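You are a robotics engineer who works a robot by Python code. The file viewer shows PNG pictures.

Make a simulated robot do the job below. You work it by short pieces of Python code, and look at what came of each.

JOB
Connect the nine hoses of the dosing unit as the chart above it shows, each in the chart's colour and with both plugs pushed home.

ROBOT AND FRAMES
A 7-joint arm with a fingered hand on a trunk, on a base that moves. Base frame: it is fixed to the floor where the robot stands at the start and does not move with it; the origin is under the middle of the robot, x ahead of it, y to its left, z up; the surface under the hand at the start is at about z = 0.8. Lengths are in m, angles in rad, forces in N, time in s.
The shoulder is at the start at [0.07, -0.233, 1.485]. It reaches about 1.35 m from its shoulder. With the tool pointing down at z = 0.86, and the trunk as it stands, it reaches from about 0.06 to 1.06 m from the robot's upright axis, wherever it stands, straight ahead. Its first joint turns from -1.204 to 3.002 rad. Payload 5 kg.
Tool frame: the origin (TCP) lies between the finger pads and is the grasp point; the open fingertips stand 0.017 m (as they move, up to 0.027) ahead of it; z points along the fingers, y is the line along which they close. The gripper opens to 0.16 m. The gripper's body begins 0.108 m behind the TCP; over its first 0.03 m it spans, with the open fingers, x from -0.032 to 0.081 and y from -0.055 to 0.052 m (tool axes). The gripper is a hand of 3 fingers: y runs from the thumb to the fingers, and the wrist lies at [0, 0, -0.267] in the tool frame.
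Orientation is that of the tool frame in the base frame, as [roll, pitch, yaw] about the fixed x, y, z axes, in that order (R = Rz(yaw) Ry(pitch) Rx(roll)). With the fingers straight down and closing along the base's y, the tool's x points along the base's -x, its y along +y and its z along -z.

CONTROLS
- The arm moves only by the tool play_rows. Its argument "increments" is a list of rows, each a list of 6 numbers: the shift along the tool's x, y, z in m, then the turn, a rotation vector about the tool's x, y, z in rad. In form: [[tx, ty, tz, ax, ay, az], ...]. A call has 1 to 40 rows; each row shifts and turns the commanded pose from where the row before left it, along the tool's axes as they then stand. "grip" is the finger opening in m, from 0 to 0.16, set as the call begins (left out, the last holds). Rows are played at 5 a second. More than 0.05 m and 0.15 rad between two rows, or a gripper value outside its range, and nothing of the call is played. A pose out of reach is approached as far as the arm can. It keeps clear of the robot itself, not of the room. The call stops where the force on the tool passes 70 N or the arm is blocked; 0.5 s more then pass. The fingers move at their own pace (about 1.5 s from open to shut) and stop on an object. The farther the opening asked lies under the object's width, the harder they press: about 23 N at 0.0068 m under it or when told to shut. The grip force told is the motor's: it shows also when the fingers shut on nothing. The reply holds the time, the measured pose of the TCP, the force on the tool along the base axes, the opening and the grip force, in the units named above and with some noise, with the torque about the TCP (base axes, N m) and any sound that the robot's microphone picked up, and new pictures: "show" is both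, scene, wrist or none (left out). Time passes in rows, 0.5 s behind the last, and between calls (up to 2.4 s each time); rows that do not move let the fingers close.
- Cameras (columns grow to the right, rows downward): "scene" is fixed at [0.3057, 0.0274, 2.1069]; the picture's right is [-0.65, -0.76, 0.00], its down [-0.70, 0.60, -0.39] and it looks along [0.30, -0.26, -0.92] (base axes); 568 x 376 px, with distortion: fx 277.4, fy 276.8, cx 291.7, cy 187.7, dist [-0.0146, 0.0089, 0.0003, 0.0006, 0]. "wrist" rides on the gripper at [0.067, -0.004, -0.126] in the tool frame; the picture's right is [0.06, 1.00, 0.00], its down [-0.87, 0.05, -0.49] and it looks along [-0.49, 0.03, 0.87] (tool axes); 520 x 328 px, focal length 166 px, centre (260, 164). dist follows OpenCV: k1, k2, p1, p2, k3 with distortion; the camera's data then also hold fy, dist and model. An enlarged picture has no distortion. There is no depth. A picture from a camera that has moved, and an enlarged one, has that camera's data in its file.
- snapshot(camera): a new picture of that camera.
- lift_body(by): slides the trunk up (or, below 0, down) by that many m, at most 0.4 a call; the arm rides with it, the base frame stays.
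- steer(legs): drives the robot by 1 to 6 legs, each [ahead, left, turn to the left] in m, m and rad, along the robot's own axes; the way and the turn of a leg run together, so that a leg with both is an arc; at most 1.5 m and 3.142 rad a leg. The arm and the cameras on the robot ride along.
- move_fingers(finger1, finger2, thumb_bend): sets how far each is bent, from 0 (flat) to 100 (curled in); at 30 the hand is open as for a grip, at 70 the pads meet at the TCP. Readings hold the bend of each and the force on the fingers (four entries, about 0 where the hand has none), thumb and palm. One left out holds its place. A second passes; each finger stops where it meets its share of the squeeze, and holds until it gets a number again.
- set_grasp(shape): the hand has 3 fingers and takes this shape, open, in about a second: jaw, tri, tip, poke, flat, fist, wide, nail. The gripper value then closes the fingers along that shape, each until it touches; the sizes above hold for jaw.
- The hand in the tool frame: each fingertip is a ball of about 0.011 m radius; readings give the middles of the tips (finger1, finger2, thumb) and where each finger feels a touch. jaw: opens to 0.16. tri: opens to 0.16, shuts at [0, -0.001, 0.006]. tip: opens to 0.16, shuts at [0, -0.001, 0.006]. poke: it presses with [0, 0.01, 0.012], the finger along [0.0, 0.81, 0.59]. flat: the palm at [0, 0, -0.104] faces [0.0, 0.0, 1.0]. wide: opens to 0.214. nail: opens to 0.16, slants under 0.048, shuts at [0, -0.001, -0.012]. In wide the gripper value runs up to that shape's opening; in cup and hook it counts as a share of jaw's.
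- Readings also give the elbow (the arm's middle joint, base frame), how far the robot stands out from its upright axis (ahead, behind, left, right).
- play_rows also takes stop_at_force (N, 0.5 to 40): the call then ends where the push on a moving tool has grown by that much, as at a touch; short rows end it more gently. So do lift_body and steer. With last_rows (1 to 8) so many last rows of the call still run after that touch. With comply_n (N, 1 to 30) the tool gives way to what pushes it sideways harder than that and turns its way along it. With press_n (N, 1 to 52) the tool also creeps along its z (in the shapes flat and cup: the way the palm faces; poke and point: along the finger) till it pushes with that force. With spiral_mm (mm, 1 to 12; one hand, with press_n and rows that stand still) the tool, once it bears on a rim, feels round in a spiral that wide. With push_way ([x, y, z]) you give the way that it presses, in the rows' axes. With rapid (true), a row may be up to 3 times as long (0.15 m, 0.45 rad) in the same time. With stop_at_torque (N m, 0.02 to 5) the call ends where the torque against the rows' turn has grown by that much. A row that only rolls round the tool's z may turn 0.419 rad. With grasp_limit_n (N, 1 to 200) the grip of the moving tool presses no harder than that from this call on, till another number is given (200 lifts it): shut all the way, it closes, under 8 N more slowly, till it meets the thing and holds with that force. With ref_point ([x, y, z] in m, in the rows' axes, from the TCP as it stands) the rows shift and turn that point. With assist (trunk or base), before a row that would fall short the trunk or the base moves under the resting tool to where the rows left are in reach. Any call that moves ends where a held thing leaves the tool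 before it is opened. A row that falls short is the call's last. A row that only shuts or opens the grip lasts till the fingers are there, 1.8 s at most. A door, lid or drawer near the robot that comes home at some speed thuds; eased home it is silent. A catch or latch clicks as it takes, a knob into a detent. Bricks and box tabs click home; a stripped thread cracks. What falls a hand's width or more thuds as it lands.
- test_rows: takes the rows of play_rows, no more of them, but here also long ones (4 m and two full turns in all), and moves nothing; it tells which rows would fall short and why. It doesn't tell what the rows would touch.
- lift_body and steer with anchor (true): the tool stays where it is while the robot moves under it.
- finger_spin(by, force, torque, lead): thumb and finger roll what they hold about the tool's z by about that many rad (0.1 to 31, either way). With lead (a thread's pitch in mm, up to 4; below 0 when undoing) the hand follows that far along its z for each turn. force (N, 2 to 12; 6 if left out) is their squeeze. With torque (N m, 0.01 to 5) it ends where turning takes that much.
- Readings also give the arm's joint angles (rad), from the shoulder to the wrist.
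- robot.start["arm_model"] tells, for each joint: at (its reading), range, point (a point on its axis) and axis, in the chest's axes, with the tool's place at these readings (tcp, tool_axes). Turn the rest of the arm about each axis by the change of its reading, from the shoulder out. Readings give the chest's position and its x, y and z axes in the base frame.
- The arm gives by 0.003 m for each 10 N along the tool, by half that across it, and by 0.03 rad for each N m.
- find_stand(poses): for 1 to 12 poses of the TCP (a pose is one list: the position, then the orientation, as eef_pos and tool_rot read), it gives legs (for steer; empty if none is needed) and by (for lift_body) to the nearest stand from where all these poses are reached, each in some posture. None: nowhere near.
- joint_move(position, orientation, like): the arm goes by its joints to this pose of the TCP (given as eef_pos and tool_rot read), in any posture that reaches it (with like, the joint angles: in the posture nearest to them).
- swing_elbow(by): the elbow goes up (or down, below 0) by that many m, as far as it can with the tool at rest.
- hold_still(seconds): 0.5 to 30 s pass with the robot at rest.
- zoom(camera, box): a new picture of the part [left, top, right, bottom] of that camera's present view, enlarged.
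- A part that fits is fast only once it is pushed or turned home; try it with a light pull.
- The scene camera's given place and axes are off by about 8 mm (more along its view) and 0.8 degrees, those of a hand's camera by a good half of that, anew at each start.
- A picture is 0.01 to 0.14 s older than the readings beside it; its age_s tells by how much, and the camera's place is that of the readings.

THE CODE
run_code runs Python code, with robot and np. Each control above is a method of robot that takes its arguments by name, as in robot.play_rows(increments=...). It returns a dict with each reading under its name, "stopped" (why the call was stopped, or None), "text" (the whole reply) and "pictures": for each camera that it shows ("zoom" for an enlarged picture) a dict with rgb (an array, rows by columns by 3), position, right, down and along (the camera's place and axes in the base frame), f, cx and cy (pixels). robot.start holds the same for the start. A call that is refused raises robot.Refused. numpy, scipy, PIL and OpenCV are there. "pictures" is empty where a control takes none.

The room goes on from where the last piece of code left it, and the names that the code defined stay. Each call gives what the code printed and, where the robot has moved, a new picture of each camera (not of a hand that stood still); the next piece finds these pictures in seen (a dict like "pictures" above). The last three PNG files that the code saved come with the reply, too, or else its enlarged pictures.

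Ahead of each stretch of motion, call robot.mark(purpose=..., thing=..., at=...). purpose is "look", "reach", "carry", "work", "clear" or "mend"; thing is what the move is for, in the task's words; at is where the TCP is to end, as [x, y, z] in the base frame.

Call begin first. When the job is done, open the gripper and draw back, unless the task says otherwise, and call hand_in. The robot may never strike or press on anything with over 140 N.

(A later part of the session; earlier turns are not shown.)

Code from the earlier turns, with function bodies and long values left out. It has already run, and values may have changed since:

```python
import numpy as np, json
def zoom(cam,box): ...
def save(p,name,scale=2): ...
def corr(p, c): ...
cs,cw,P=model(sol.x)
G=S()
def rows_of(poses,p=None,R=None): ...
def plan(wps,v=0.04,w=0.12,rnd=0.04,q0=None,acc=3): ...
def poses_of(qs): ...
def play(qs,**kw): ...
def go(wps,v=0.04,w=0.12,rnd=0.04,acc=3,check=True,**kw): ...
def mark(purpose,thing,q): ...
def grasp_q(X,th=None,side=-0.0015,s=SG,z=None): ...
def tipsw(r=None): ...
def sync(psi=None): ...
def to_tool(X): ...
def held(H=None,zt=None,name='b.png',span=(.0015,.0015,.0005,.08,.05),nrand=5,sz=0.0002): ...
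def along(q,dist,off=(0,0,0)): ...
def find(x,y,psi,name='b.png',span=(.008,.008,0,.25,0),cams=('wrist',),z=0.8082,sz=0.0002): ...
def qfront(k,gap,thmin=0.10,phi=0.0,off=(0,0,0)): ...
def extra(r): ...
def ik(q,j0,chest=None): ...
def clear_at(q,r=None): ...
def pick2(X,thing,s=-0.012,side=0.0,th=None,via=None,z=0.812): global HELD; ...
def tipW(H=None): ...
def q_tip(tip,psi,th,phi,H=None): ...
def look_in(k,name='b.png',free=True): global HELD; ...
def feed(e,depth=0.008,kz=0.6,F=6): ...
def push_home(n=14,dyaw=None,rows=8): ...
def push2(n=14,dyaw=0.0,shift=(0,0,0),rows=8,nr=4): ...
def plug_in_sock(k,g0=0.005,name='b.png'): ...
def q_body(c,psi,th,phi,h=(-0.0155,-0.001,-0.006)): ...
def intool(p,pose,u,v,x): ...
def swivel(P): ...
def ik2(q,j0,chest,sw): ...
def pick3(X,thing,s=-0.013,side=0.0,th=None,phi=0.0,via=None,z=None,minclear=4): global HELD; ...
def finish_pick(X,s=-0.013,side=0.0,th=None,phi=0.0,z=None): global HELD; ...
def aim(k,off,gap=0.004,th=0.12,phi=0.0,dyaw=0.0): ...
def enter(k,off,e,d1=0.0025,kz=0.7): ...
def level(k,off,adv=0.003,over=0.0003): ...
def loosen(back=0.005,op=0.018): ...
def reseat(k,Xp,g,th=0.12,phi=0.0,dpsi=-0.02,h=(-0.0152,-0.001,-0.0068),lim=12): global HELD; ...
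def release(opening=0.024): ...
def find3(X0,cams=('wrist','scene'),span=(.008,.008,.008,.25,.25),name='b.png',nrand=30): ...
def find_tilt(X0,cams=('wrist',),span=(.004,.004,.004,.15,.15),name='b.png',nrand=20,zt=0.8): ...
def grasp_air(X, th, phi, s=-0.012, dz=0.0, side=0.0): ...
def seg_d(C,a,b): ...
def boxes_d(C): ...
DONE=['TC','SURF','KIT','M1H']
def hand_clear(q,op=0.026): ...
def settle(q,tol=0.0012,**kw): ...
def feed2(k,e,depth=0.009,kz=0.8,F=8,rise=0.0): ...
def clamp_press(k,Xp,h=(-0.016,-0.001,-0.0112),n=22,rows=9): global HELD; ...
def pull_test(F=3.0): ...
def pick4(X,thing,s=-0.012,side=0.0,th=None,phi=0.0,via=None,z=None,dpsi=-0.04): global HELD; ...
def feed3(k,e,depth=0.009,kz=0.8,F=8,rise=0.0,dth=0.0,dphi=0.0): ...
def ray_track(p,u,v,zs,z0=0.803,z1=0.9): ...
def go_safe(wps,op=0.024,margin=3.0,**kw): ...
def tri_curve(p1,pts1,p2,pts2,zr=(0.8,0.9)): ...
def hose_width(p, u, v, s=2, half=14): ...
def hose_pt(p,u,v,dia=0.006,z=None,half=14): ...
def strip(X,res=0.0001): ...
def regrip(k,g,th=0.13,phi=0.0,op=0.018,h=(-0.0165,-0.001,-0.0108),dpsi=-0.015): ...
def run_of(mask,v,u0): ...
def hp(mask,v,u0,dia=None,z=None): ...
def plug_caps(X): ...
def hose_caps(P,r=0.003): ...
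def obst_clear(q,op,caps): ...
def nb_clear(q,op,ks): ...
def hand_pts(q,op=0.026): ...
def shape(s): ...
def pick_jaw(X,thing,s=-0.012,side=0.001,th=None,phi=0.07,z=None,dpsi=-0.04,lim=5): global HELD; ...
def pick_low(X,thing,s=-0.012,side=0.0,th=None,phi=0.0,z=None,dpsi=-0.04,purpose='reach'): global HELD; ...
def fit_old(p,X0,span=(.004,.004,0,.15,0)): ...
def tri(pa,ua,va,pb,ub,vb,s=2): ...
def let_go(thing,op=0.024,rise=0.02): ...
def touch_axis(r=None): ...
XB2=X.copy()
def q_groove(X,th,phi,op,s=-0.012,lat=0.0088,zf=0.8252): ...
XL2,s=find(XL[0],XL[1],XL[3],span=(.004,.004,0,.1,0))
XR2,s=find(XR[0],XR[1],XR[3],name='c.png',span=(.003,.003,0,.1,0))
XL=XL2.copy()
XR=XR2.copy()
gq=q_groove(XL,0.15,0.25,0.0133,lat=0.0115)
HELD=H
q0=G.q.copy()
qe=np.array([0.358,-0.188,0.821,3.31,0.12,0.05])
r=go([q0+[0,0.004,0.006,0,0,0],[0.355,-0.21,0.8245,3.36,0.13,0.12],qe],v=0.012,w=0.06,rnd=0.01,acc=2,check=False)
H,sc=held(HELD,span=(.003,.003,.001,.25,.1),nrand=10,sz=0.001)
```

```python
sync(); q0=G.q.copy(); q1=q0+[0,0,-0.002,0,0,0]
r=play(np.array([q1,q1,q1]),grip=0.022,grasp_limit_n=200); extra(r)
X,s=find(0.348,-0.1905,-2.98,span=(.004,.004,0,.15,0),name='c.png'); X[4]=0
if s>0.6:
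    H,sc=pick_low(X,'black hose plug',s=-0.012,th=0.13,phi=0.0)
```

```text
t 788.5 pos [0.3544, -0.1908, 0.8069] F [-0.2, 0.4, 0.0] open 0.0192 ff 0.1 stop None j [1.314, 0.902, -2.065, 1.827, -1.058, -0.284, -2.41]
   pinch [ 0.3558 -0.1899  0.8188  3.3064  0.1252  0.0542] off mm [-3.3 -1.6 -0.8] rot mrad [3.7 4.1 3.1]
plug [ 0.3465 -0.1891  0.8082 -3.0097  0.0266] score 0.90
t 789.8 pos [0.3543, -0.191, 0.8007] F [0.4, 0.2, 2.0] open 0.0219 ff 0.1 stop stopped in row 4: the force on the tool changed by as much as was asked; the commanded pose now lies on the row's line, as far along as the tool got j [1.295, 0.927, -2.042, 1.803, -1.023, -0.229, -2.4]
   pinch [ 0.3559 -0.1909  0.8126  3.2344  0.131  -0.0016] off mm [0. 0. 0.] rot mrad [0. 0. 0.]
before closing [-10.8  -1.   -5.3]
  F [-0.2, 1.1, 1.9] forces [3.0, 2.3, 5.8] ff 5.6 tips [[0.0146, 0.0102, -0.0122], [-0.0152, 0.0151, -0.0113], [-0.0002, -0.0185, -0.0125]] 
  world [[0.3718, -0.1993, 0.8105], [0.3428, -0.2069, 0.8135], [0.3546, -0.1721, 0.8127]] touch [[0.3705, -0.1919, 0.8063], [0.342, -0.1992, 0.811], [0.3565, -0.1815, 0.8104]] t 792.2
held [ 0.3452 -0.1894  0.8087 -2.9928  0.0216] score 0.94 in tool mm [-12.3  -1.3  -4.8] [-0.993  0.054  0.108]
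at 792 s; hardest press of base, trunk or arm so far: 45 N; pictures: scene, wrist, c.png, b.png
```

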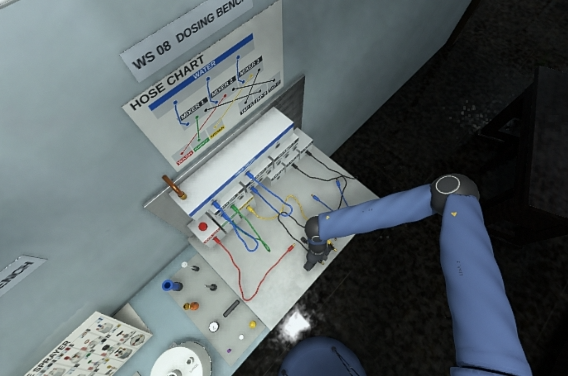

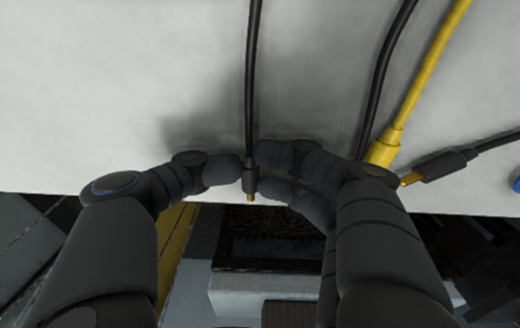

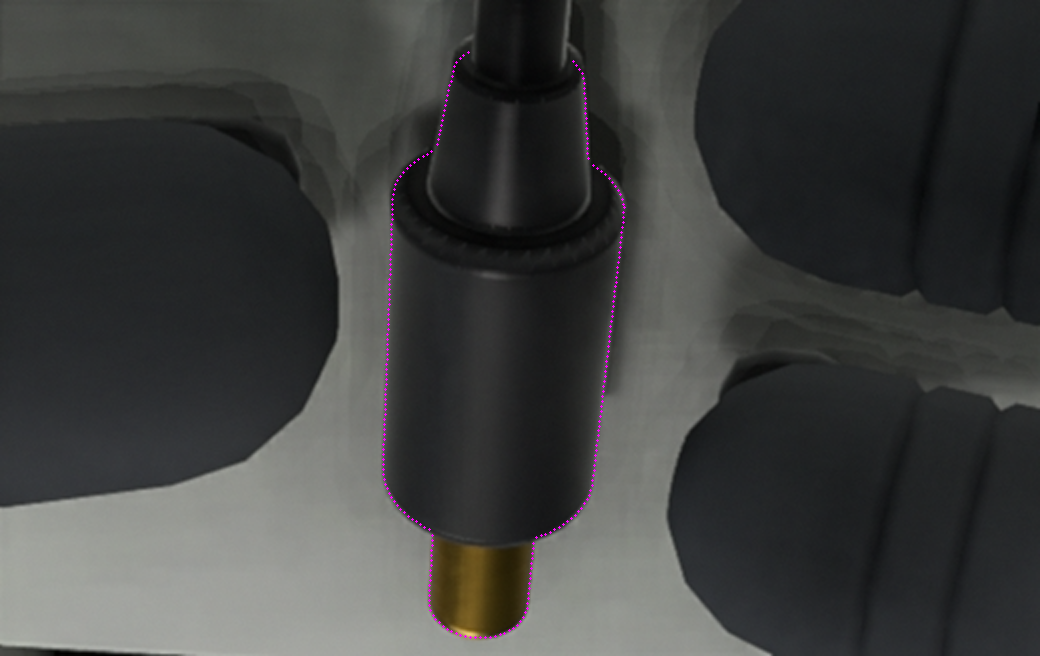

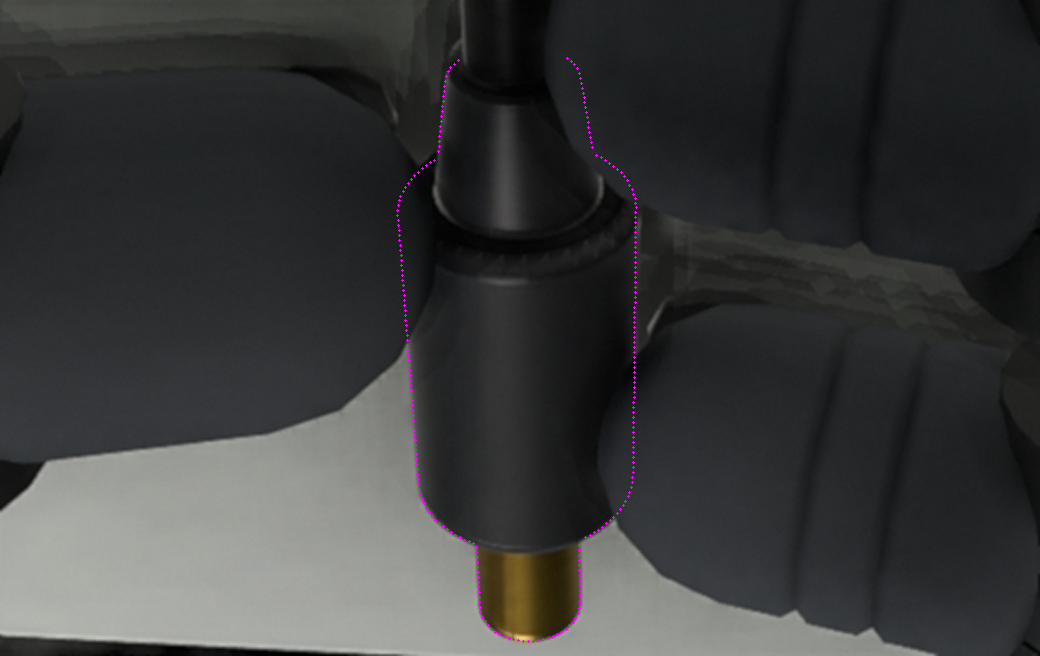

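```python
sync(); q0=G.q.copy(); k='TA'
mark('carry','black hose plug',qfront(k,0.018,0.16))
r=play(np.array([q0+[0,0,z,0,0,0] for z in (0.001,0.004,0.008,0.012)]),grip=0.0,grasp_limit_n=13); tipsw()
H,sc=held(HELD,span=(.003,.003,.002,.2,.1),nrand=8,sz=0.001,name=None); HELD=H; sync()
W=[[0.39,-0.20,0.92,3.05,0.12,0],[0.43,-0.25,1.15,1.9,0.1,0],[0.43,-0.22,1.35,0.7,0.1,0],[0.43,-0.04,1.37,-0.5,0.1,0]]
qs=plan(W,v=0.028,w=0.12,rnd=0.08); print(len(qs)); print(robot.test_rows(increments=rows_of(poses_of(qs[:40])))['text'])
```

```text
t 793.8 pos [0.3535, -0.1897, 0.8113] F [0.1, -0.1, 0.2] open 0.0064 ff 12.7 stop None j [1.306, 0.935, -2.037, 1.82, -1.038, -0.225, -2.391]
   pinch [ 0.3551 -0.1896  0.8232  3.2344  0.132  -0.0016] off mm [-3.3 -0.1 -3. ] rot mrad [ 0.2  1.9 -1.7]
  F [0.1, -0.1, 0.2] forces [4.4, 5.3, 10.9] ff 12.7 tips [[0.0146, 0.0102, -0.0122], [-0.0149, 0.0142, -0.0113], [-0.0005, -0.0167, -0.0125]] 
  world [[0.3705, -0.1984, 0.8215], [0.3416, -0.2051, 0.8244], [0.3531, -0.173, 0.8238]] touch [[0.3658, -0.1915, 0.8181], [0.34, -0.1973, 0.8214], [0.354, -0.1805, 0.8208]] t 793.8
held [ 0.3451 -0.1881  0.82   -3.0294  0.0615] score 0.93 in tool mm [-12.5  -1.2  -5. ] [-0.997  0.021  0.071]
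35
every row is in reach
fingertips at the last pose, as now bent (base frame): [[0.417, -0.026, 1.367], [0.445, -0.037, 1.37], [0.417, -0.057, 1.369]]
at 794 s; hardest press of base, trunk or arm so far: 45 N; pictures: scene, wrist, 2525_zoom.png
```

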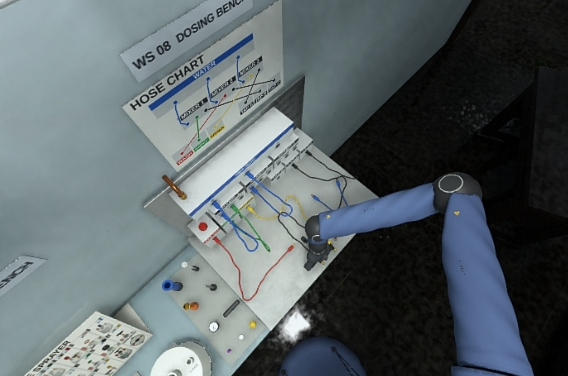

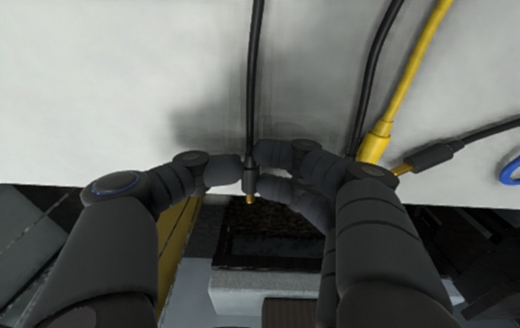

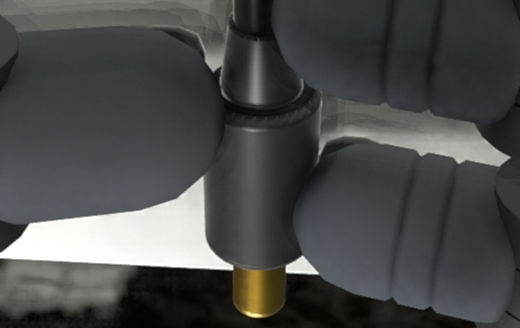

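```python
W=[[0.39,-0.20,0.92,3.05,0.12,0],[0.435,-0.25,1.15,1.9,0.1,0],[0.45,-0.22,1.35,0.7,0.1,0],[0.455,-0.05,1.37,-0.4,0.1,0]]
r=go_safe(W,op=0.008,v=0.026,w=0.11,rnd=0.08,acc=4); tipsw()
z1=zoom('scene',[230,200,370,320]); save(z1,'a.png',2)
```

```text
least room plug W2 205.2 at row 15 of 38
t 801.9 pos [0.4504, -0.0524, 1.3566] F [0.4, 0.2, -0.4] open 0.0059 ff 13.1 stop None j [2.304, 0.752, -2.103, 2.155, -1.302, 0.325, 1.709]
   pinch [ 0.4493 -0.052   1.3685 -0.3953  0.102   0.0026] off mm [-5.7 -1.9 -1.5] rot mrad [ 1.6 -2.8  4.7]
  F [0.4, 0.2, -0.4] forces [4.3, 5.6, 10.4] ff 13.1 tips [[0.0149, 0.0108, -0.0103], [-0.0149, 0.0142, -0.0113], [-0.0005, -0.0167, -0.0125]] 
  world [[0.4399, -0.0363, 1.3654], [0.4685, -0.0446, 1.3694], [0.4432, -0.0675, 1.369]] touch [[0.4393, -0.0459, 1.3645], [0.4652, -0.0525, 1.3678], [0.4457, -0.0598, 1.366]] t 801.9
at 803 s; hardest press of base, trunk or arm so far: 45 N; pictures: scene, wrist, a.png
```

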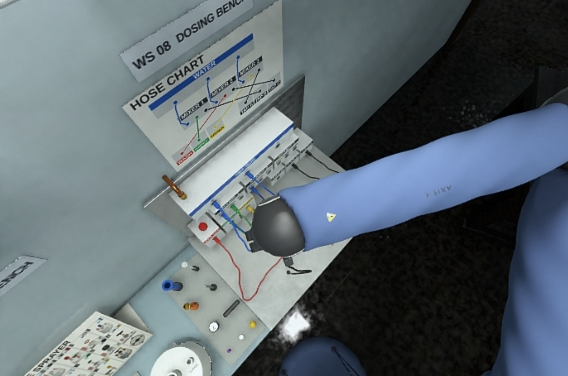

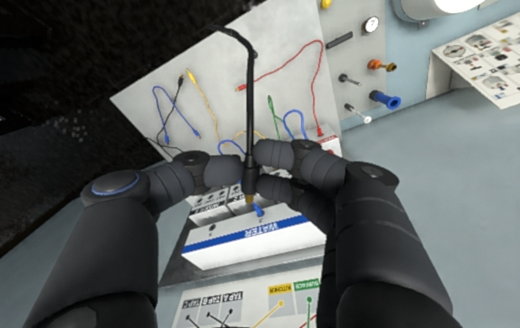

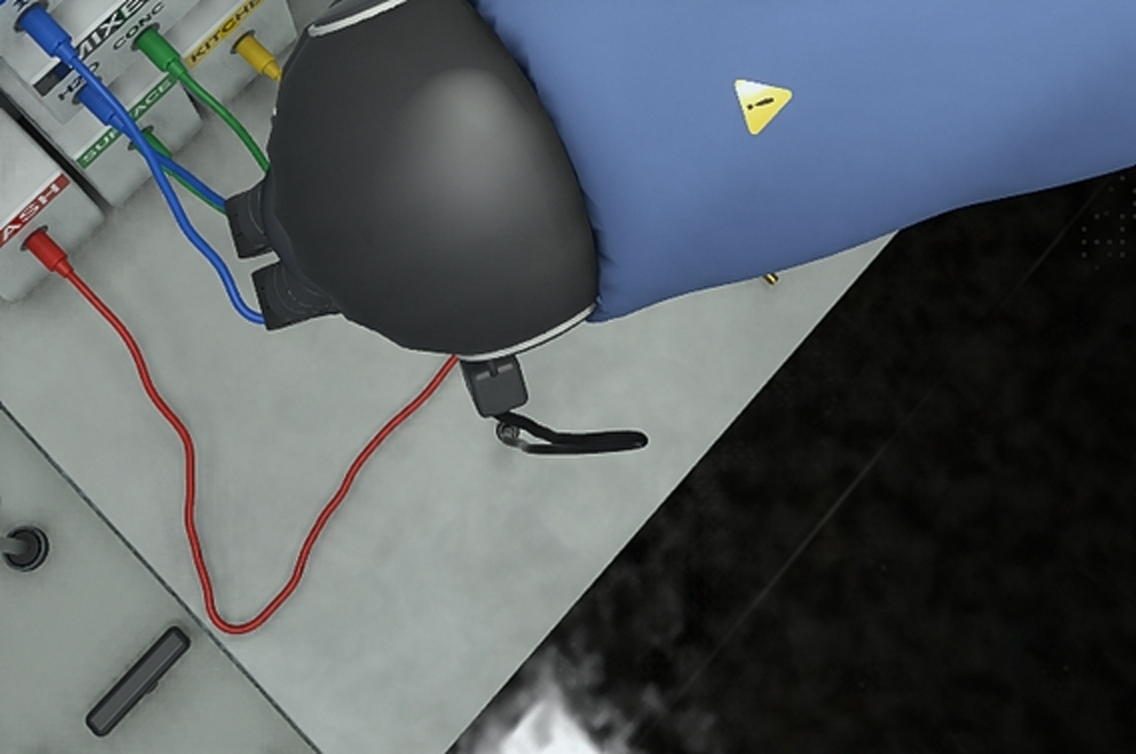

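```python
z1=zoom('scene',[270,245,320,295]); z2=zoom('wrist',[210,10,290,90]); save(z1,'a.png',1); save(z2,'b.png',1)
H,sc=held(HELD,span=(.002,.002,.002,.1,.1),nrand=8,sz=0.001,name=None); HELD=H; sync(); print(qfront('TA',0.018,0.16))
```

```text
held [ 0.4616 -0.0598  1.3631 -0.3899  0.0597] score 0.80 in tool mm [-12.8  -1.5  -5.2] [-0.999  0.006  0.041]
[ 0.6938 -0.2982  0.8893  0.0894  0.16    0.    ]
at 806 s; hardest press of base, trunk or arm so far: 45 N; pictures: a.png, b.png
```

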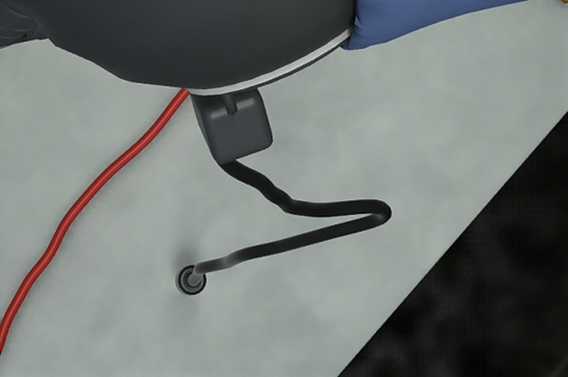

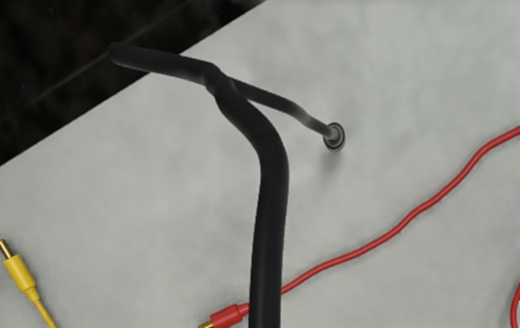

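```python
print(tri(corr(z1,cs),191,281,corr(z2,cw),334,136,s=1))
qf=qfront('TA',0.018,0.16)
W=[[0.455,-0.06,1.30,-0.4,0.1,0],[0.44,-0.17,1.15,-0.45,0.1,0],[0.49,-0.28,1.01,-0.3,0.12,0],[0.60,-0.30,0.915,-0.03,0.15,0],along(qf,-0.03,(0,0,0.004)),qf]
r=go_safe(W,op=0.008,v=0.026,w=0.1,rnd=0.06,acc=4); tipsw()
OFF,e,inl=look_in('TA',free=True)
```

```text
(array([ 0.3765, -0.0012,  0.8692]), np.float64(0.000623082213242602))
least room unit 31.7 at row 28 of 29
t 812.4 pos [0.6979, -0.2967, 0.8776] F [-0.4, 1.0, -0.5] open 0.0056 ff 12.9 stop None j [1.501, 0.75, -2.155, 1.222, -0.808, 0.08, 0.463]
   pinch [ 0.696  -0.2969  0.8895  0.0835  0.158  -0.0006] off mm [2.2 1.4 0.2] rot mrad [-0.8  1.9 -5.9]
  F [-0.4, 1.0, -0.5] forces [4.0, 5.0, 9.9] ff 12.9 tips [[0.0149, 0.0108, -0.0103], [-0.0149, 0.0142, -0.0113], [-0.0005, -0.0167, -0.0125]] 
  world [[0.6807, -0.2873, 0.8854], [0.7096, -0.2815, 0.8911], [0.6978, -0.3135, 0.89]] touch [[0.6839, -0.295, 0.8842], [0.7106, -0.2896, 0.8891], [0.6968, -0.3056, 0.8869]] t 812.4
held [ 0.7085 -0.2973  0.8861  0.0756  0.1415] score 0.95 in tool mm [-12.4  -1.5  -5. ] [-1.    -0.008  0.016]
tip rel socket mm: in -16.9 left 0.6 up 2.1 | yaw -0.020 pitch 0.142
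socket seen: left 0.5 up 1.5  r 12.0 inl 0.90
  tip rel SEEN socket: in -16.9 left 0.1 up 0.6
at 817 s; hardest press of base, trunk or arm so far: 45 N; pictures: scene, wrist, b.png
```

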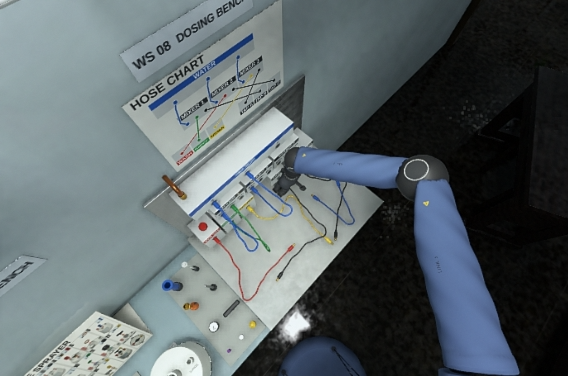

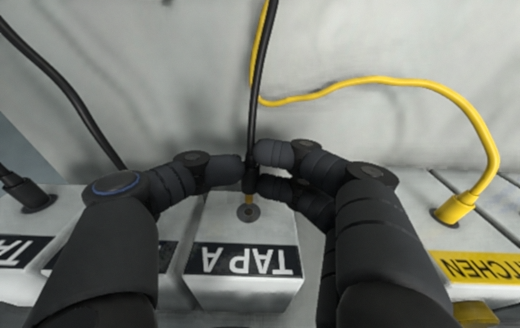

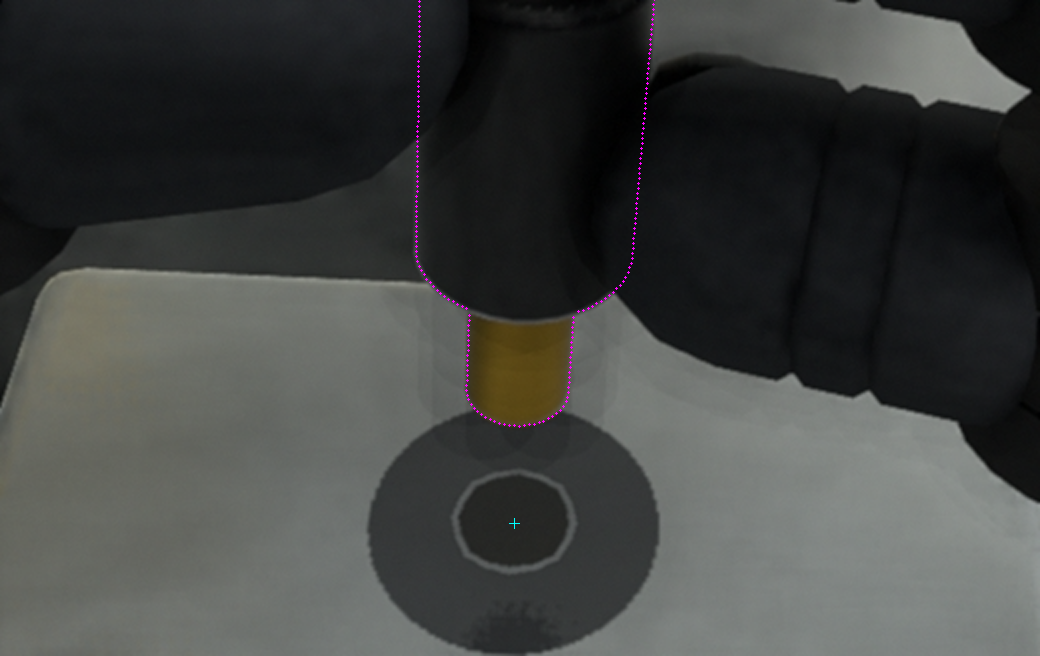

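```python
mark('work','black hose plug into TAP A',along(G.q,0.03))
OFF,e,inl=aim('TA',OFF,0.005,0.135,0.0,dyaw=-0.015)
```

```text
aim [ 0.707  -0.2961  0.8914  0.0879  0.135   0.    ] plug pitch 0.119 {'j5': np.float64(16.9), 'fore': np.float64(66.2), 'l56': np.float64(16.0), 'j6': np.float64(0.7), 'l7': np.float64(6.0)}
t 817.8 pos [0.7093, -0.2968, 0.8773] F [0.5, 0.3, -0.2] open 0.0055 ff 13.0 stop None j [1.496, 0.719, -2.155, 1.166, -0.826, 0.115, 0.447]
   pinch [ 0.7076 -0.2969  0.8892  0.0885  0.14   -0.0006] off mm [ 0.7 -0.8 -2.2] rot mrad [-0.1 -5.   0.7]
held [ 0.7199 -0.297   0.8854  0.0799  0.1443] score 0.94 in tool mm [-12.1  -1.5  -5. ] [-1.    -0.009 -0.004]
tip rel socket mm: in -5.5 left -0.0 up 1.4 | yaw -0.015 pitch 0.144
socket seen: left 0.5 up 1.0  r 12.1 inl 0.94
  tip rel SEEN socket: in -5.5 left -0.5 up 0.5
at 818 s; hardest press of base, trunk or arm so far: 45 N; pictures: scene, wrist, b.png
```

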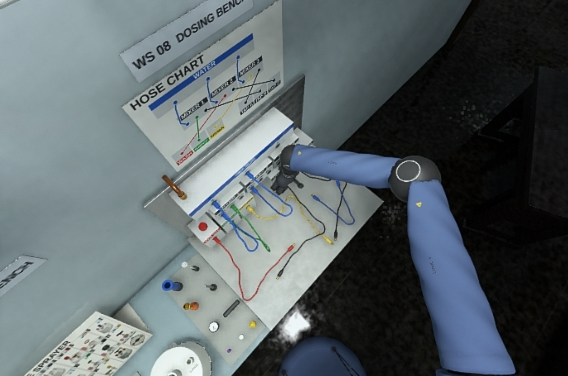

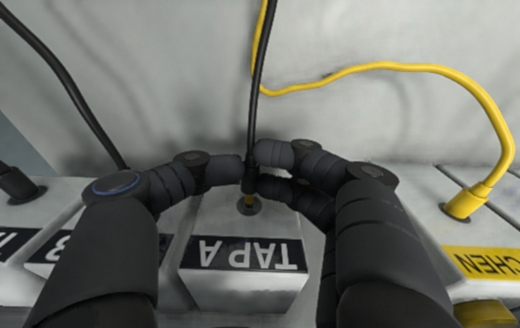

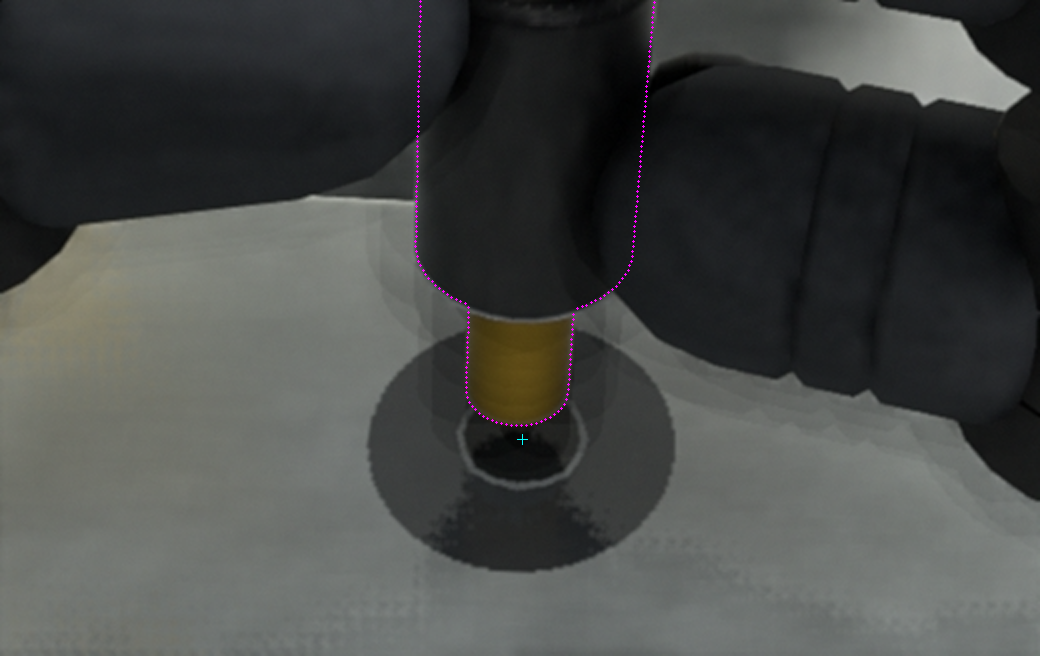

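```python
d=feed3('TA',e,depth=0.008,kz=0.6,F=7,rise=0.004)
Xp,g=plug_in_sock('TA',max(0.002,0.014-d)); touch_axis()
```

```text
t 820.3 pos [0.7227, -0.2947, 0.8793] F [-1.9, -0.3, 3.1] open 0.0052 ff 5.3 stop stopped in row 7: the force on the tool changed by as much as was asked; the commanded pose now lies on the row's line, as far along as the tool got j [1.491, 0.696, -2.149, 1.124, -0.833, 0.134, 0.436]
   pinch [ 0.721  -0.2948  0.8912  0.0885  0.142  -0.0006] off mm [0. 0. 0.] rot mrad [0. 0. 0.]
  F [-1.9, -0.3, 3.1] forces [2.3, 2.6, 6.9] ff 5.3 tips [[0.0149, 0.0108, -0.0103], [-0.0149, 0.0142, -0.0113], [-0.0005, -0.0167, -0.0125]] 
  world [[0.7056, -0.2854, 0.8874], [0.7345, -0.2794, 0.8926], [0.7229, -0.3114, 0.8918]] touch [[0.7098, -0.2932, 0.886], [0.7358, -0.2879, 0.8893], [0.7221, -0.3036, 0.8871]] t 820.3
fed: tip in 7.6 left 0.4 up 2.8
TA gap 5.9 mm yaw -0.021 pitch 0.108 score 0.94 in tool [-12.1  -1.9  -2.9] [-0.999 -0.013  0.035]
touch (in,up) mm [(-42.8, -0.1), (-16.5, 3.3), (-31.7, 1.0)]
at 820 s; hardest press of base, trunk or arm so far: 45 N; pictures: scene, wrist, b.png
```

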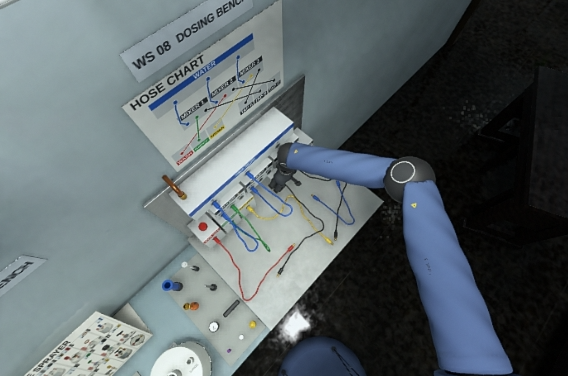

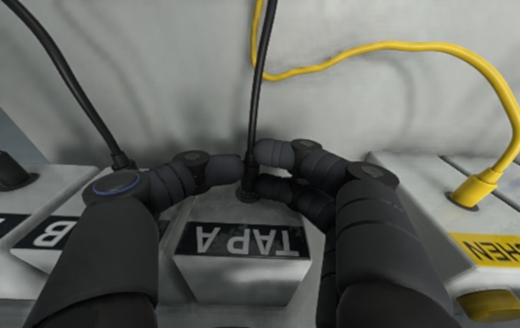

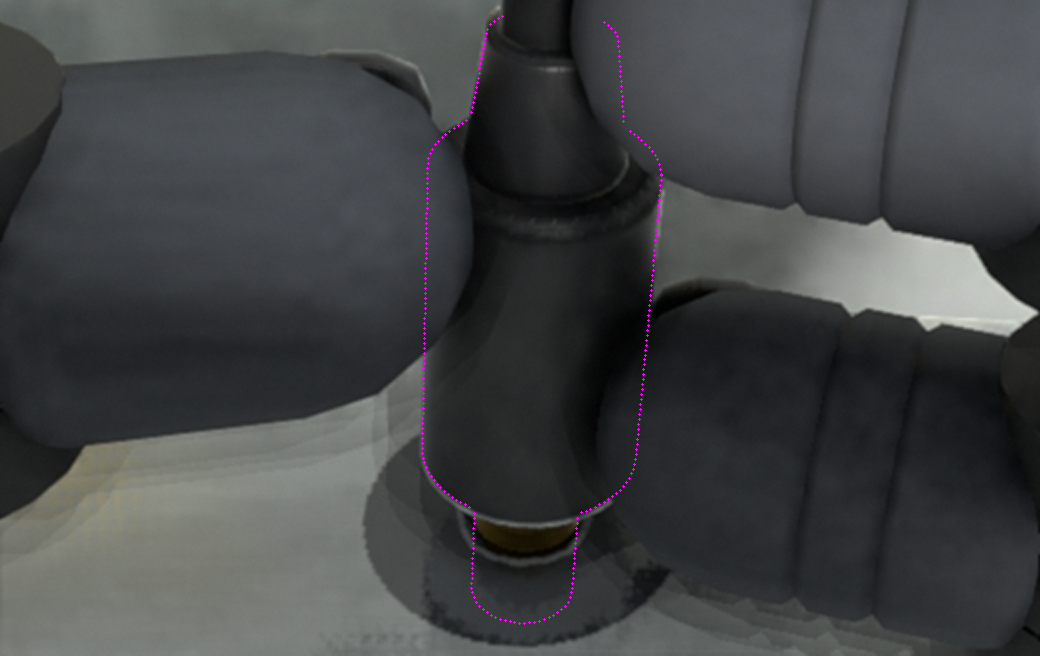

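```python
Xp,g=regrip('TA',g,th=0.17,phi=0.0,dpsi=-0.04)
```

```text
regrip [ 0.7167 -0.296   0.8862  0.0552  0.17    0.    ] room at home {'j5': 27.4, 'l56': 28.6, 'j6': 13.3, 'l7': 13.9, 'unit': 1.7}
t 822.6 pos [0.7184, -0.2958, 0.8719] F [0.1, 0.2, -0.3] open 0.0188 ff 0.1 stop None j [1.477, 0.719, -2.136, 1.154, -0.808, 0.093, 0.466]
   pinch [ 0.7164 -0.2959  0.8837  0.0597  0.169   0.0006] off mm [ 0.3  0.2 -2.5] rot mrad [0.5 1.  4.5]
TA gap 5.0 mm yaw -0.021 pitch 0.046 score 0.90 in tool [-17.9  -0.5 -10.1] [-0.992  0.014  0.122]
at 823 s; hardest press of base, trunk or arm so far: 45 N; pictures: scene, wrist, b.png
```

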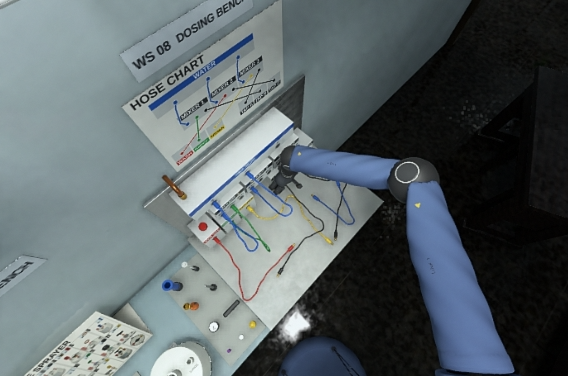

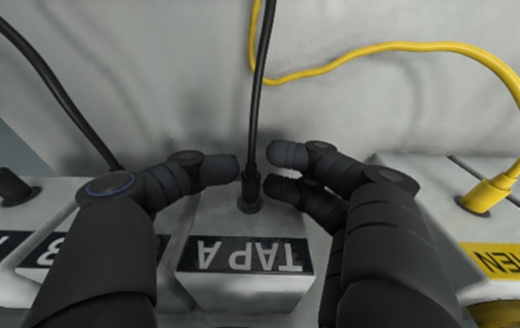

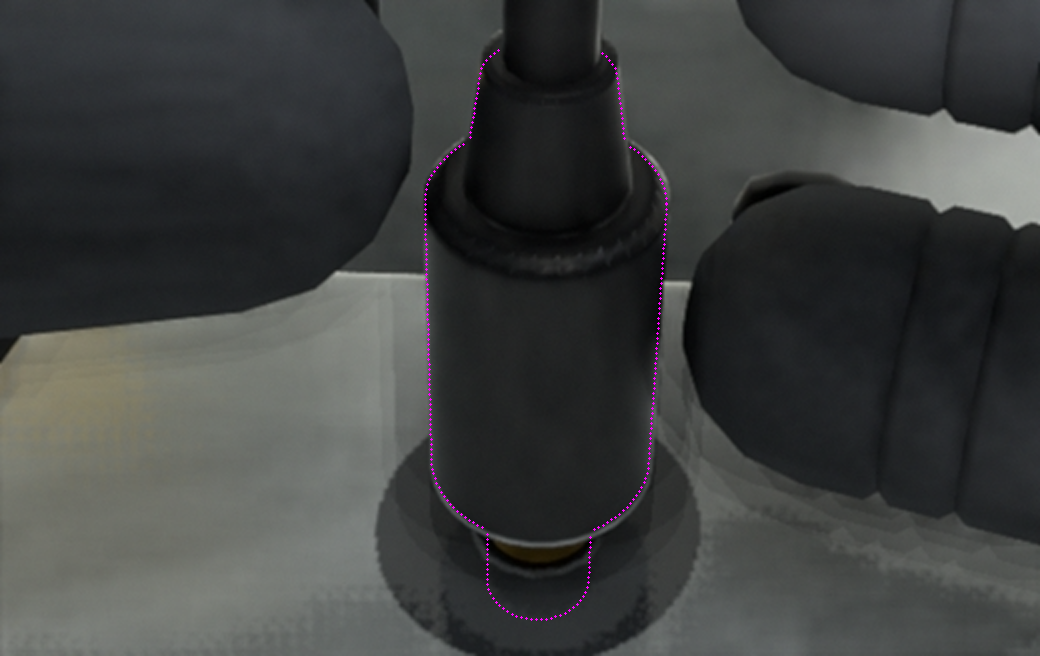

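```python
snap,g=clamp_press('TA',Xp); print(snap,g)
```

```text
adjust [-1.9  0.   0. ]
  F [-1.5, -0.5, 0.0] forces [2.7, 6.8, 13.9] ff 14.2 tips [[0.0155, 0.007, -0.0117], [-0.0153, 0.0147, -0.0116], [-0.0002, -0.0189, -0.0135]] 
  world [[0.7028, -0.2901, 0.8814], [0.7327, -0.2807, 0.8865], [0.7194, -0.3151, 0.8858]] touch [[0.7088, -0.2951, 0.8835], [0.7337, -0.2886, 0.8864], [0.7218, -0.3057, 0.8861]] t 824.4
press went in 2.9 left 0.5 up -1.2 | stop: None [-17.98, -1.03, 2.08] [0.02, -0.31, -0.06] [ 0.72  -0.296  0.884  0.056  0.17   0.002]
  F [-22.2, -2.3, 2.6] forces [7.0, 9.9, 22.6] ff 20.7 tips [[0.0155, 0.007, -0.0117], [-0.0151, 0.0152, -0.0129], [-0.0002, -0.0189, -0.0135]] 
  world [[0.7056, -0.2899, 0.8811], [0.735, -0.28, 0.8875], [0.7222, -0.3149, 0.8855]] touch [[0.7102, -0.2948, 0.884], [0.7363, -0.2874, 0.8878], [0.7232, -0.3058, 0.8848]] t 826.4
TA gap 3.8 mm yaw 0.045 pitch 0.116 score 0.90 in tool [-15.8  -0.9 -11. ] [-0.995  0.084  0.053]
False 0.003841990840588884
at 826 s; hardest press of base, trunk or arm so far: 45 N; pictures: scene, wrist, b.png
```

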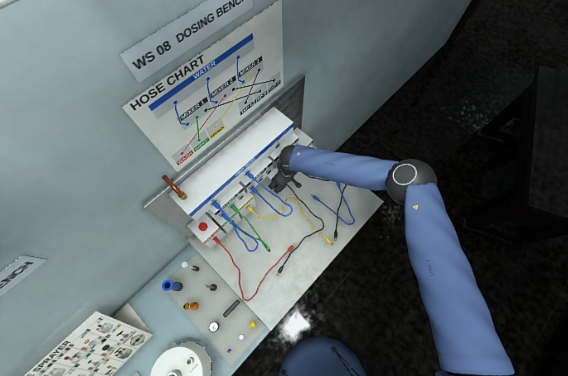

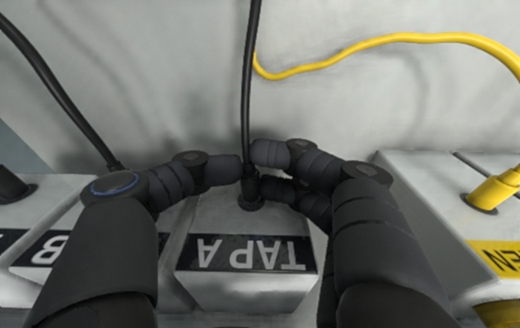

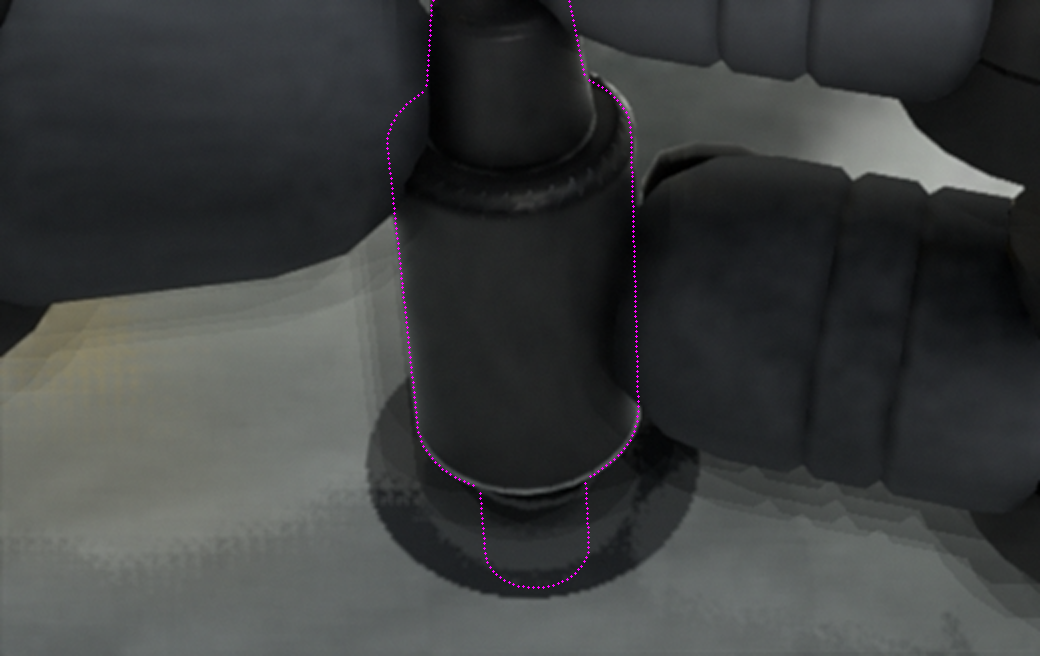

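```python
r=push2(16,dyaw=-0.07)
if 'snap' not in r['text']: r=push2(23,rows=6)
Xp,g=plug_in_sock('TA',0.001); touch_axis()
```

```text
press went in 2.3 left 0.5 up 1.0 | stop: None [-14.22, -0.82, 1.73] [0.01, -0.2, 0.02] [ 0.722 -0.295  0.885 -0.013  0.169 -0.001]
  F [-11.9, -0.7, 1.7] forces [5.8, 11.7, 20.1] ff 20.6 tips [[0.0154, 0.0066, -0.0119], [-0.0151, 0.0152, -0.0129], [-0.0002, -0.0189, -0.0135]] 
  world [[0.708, -0.2881, 0.8811], [0.738, -0.2799, 0.8873], [0.7227, -0.3138, 0.8853]] touch [[0.7139, -0.2941, 0.8847], [0.7389, -0.2877, 0.8875], [0.7261, -0.3047, 0.8853]] t 828.2
press went in 1.9 left 1.2 up -0.3 | stop: None [-19.25, -0.68, 2.91] [0.03, -0.4, 0.4] [ 0.724 -0.294  0.885 -0.001  0.174  0.001]
   >> ['heard: snap']
  F [-18.4, -0.3, 1.4] forces [5.3, 21.3, 20.1] ff 20.7 tips [[0.0154, 0.0066, -0.0119], [-0.0151, 0.0152, -0.0129], [-0.0002, -0.0189, -0.0135]] 
  world [[0.7098, -0.2892, 0.8808], [0.7397, -0.2807, 0.887], [0.7248, -0.3147, 0.885]] touch [[0.7159, -0.2949, 0.8833], [0.7399, -0.288, 0.8876], [0.7274, -0.3059, 0.8854]] t 829.6
TA gap -0.2 mm yaw 0.008 pitch 0.084 score 0.89 in tool [-15.8  -1.  -10.9] [-0.991  0.104  0.089]
touch (in,up) mm [(-37.0, -3.2), (-12.5, 1.1), (-26.6, -1.1)]
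at 830 s; hardest press of base, trunk or arm so far: 45 N; pictures: scene, wrist, b.png
```

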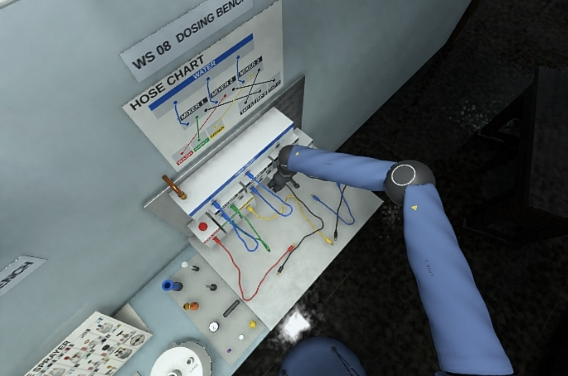

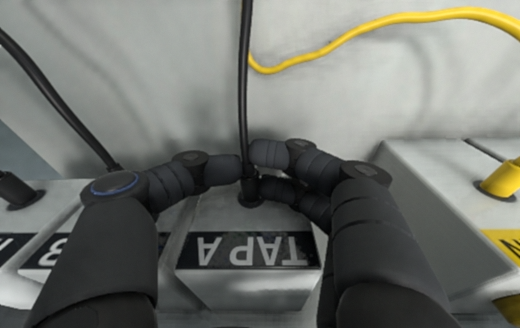

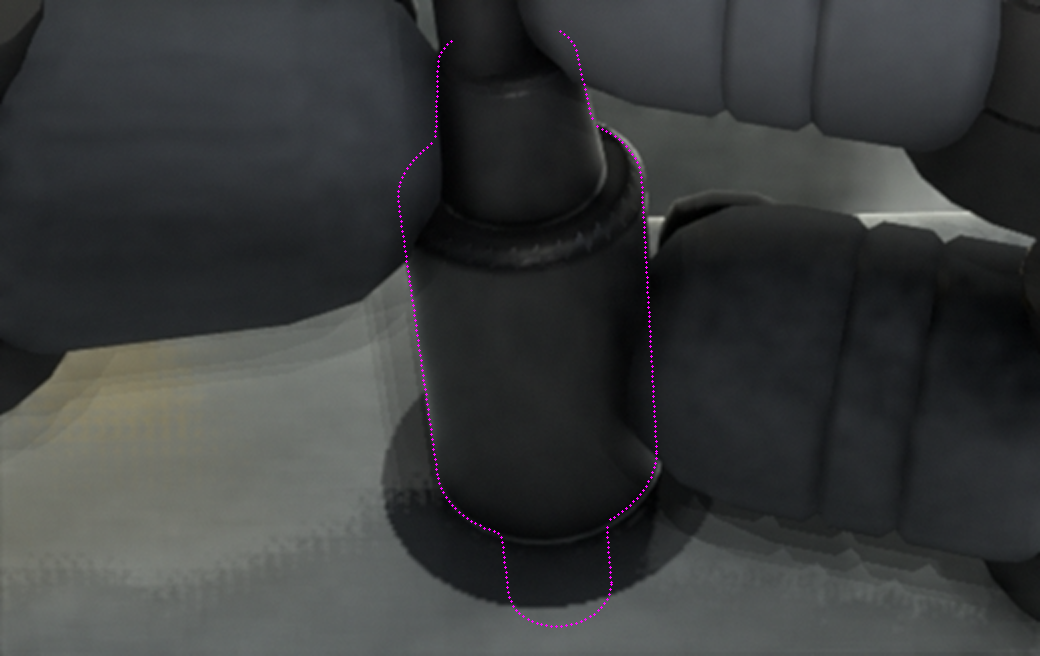

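```python
pull_test(6.0); Xp,g=plug_in_sock('TA',0.001,name=None)
assert g<0.0012
DONE.append('TA'); sync(); q0=G.q.copy()
mark('clear','black hose plug in TAP A',along(q0,-0.03,(0,0,0.035))); release(0.022)
r=go([along(q0,-0.004,(0,0,0.012)),along(q0,-0.03,(0,0,0.035))],v=0.015,rnd=0.01,acc=2,check=False); extra(r)
gq=grasp_q(XB2,th=0.13,side=0,s=-0.012,z=0.812); mark('reach','blue hose plug',gq)
r=go_safe([[0.62,-0.36,0.91,0.1,0.15,0],gq+[0,0,0.034,0,0,0]],op=0.024,v=0.028,w=0.1,grip=0.024)
X,s=find(XB2[0],XB2[1],XB2[3]); X[4]=0; XB2=X.copy()
```

```text
pull: hand moved 0.4 mm, pull -1.1 N [-0.94 -1.89  1.55]
TA gap -1.2 mm yaw 0.002 pitch 0.073 score 0.85 in tool [-17.   -1.1 -10. ] [-0.99   0.103  0.094]
t 833.6 pos [0.6985, -0.2974, 0.9086] F [-0.4, 0.2, 1.5] open 0.0223 ff 0.1 stop None j [1.515, 0.782, -2.093, 1.265, -0.876, 0.024, 0.545]
   pinch [ 0.6965 -0.2973  0.9204 -0.0145  0.168  -0.0055] off mm [ 3.1 -0.7 -0.6] rot mrad [-1.5  0.6 -7.5]
least room plug TA 26.1 at row 0 of 9
t 835.8 pos [0.5668, -0.3867, 0.8329] F [-0.7, -1.2, 1.5] open 0.0231 ff 0.2 stop None j [1.454, 0.976, -2.166, 1.398, -0.75, 0.0, 0.295]
   pinch [ 0.5653 -0.3869  0.8448  0.1625  0.13   -0.0004] off mm [ 1.  -0.9 -1.2] rot mrad [-0.4 -0.1 -3.7]
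plug [ 0.5768 -0.3853  0.8083  0.1657  0.0672] score 0.61
at 836 s; hardest press of base, trunk or arm so far: 45 N; pictures: scene, wrist, b.png
```

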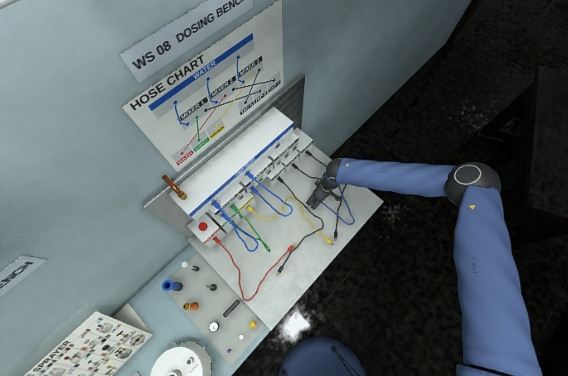

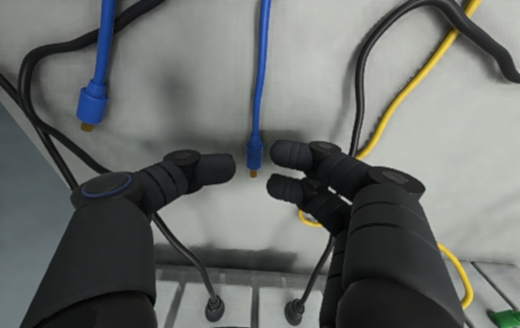

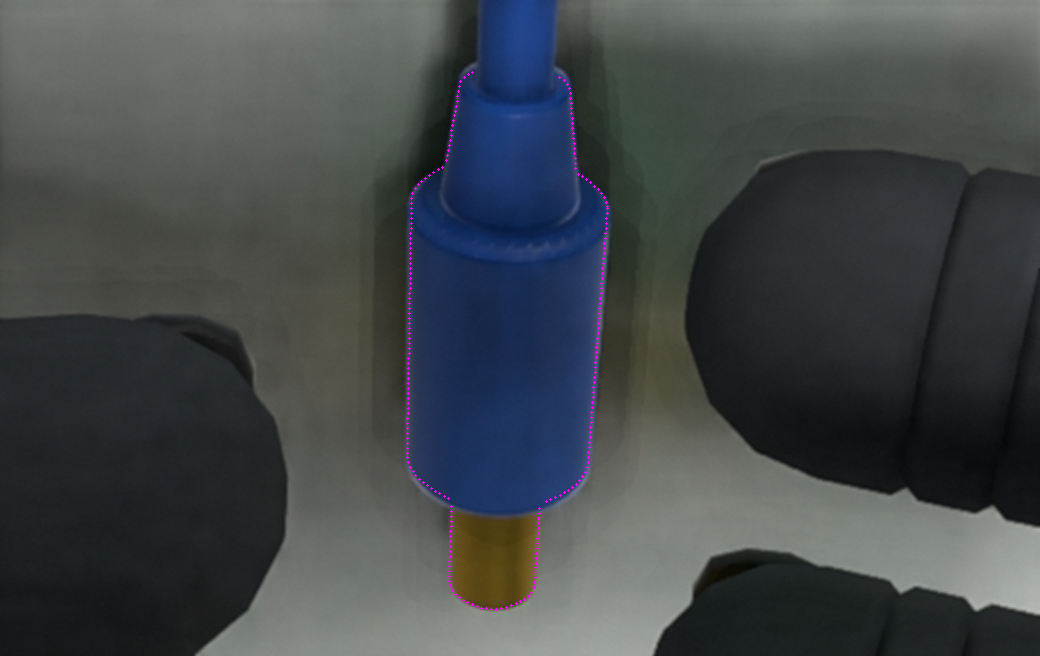

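```python
H,sc=pick_low(XB2,'blue hose plug',s=-0.012,th=0.11,phi=0.0)
k='M3H'; sync(); q0=G.q.copy(); mark('carry','blue hose plug',qfront(k,0.018,0.125))
r=play(np.array([q0+[0,0,z,0,0,0] for z in (0.001,0.004,0.008,0.012)]),grip=0.0,grasp_limit_n=13); tipsw()
H,sc=held(HELD,span=(.003,.003,.002,.2,.1),nrand=8,sz=0.001); HELD=H; sync()
```

```text
t 836.8 pos [0.5679, -0.3851, 0.813] F [-0.7, 0.5, 0.0] open 0.0231 ff 0.1 stop None j [1.417, 0.944, -2.155, 1.351, -0.75, 0.016, 0.321]
   pinch [ 0.5666 -0.3853  0.8249  0.13    0.11    0.0036] off mm [ 1.6  2.  -2.2] rot mrad [3.5 0.5 4.3]
t 838.2 pos [0.566, -0.3865, 0.7998] F [0.3, -0.3, 1.8] open 0.0235 ff 0.0 stop stopped in row 4: the force on the tool changed by as much as was asked; the commanded pose now lies on the row's line, as far along as the tool got j [1.396, 0.934, -2.15, 1.333, -0.749, 0.016, 0.326]
   pinch [ 0.5648 -0.3867  0.8117  0.1217  0.101   0.0006] off mm [0. 0. 0.] rot mrad [0. 0. 0.]
before closing [-12.8   0.6  -5. ]
  F [-0.4, 0.8, 2.3] forces [2.9, 2.2, 4.6] ff 4.7 tips [[0.015, 0.01, -0.0122], [-0.0154, 0.0154, -0.012], [-0.0006, -0.0186, -0.0131]] 
  world [[0.5484, -0.379, 0.8114], [0.5778, -0.3699, 0.8143], [0.5672, -0.4055, 0.8139]] touch [[0.5498, -0.3853, 0.8061], [0.5775, -0.377, 0.8104], [0.5658, -0.3957, 0.8113]] t 839.9
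held [ 0.5749 -0.3868  0.8093  0.1973  0.034 ] score 0.95 in tool mm [-11.8  -0.8  -6.4] [-0.995  0.075  0.067]
t 841.5 pos [0.568, -0.3866, 0.8122] F [0.2, -0.4, -0.1] open 0.006 ff 13.2 stop None j [1.408, 0.944, -2.143, 1.349, -0.763, 0.009, 0.326]
   pinch [ 0.5667 -0.3868  0.8241  0.1227  0.106   0.0006] off mm [ 4.2  0.8 -1.5] rot mrad [ 1.2 -4.2  0.2]
  F [0.2, -0.4, -0.1] forces [4.2, 4.9, 10.8] ff 13.2 tips [[0.015, 0.01, -0.0122], [-0.0161, 0.015, -0.0113], [0.0002, -0.0175, -0.0139]] 
  world [[0.5507, -0.3787, 0.8228], [0.5809, -0.3699, 0.8251], [0.5685, -0.4042, 0.826]] touch [[0.5551, -0.3852, 0.8194], [0.5811, -0.3778, 0.8213], [0.5677, -0.3952, 0.8223]] t 841.5
held [ 0.5762 -0.3855  0.8195  0.1707  0.0332] score 0.94 in tool mm [-11.7  -0.5  -6.5] [-0.996  0.048  0.069]
at 847 s; hardest press of base, trunk or arm so far: 45 N; pictures: scene, wrist, b.png
```

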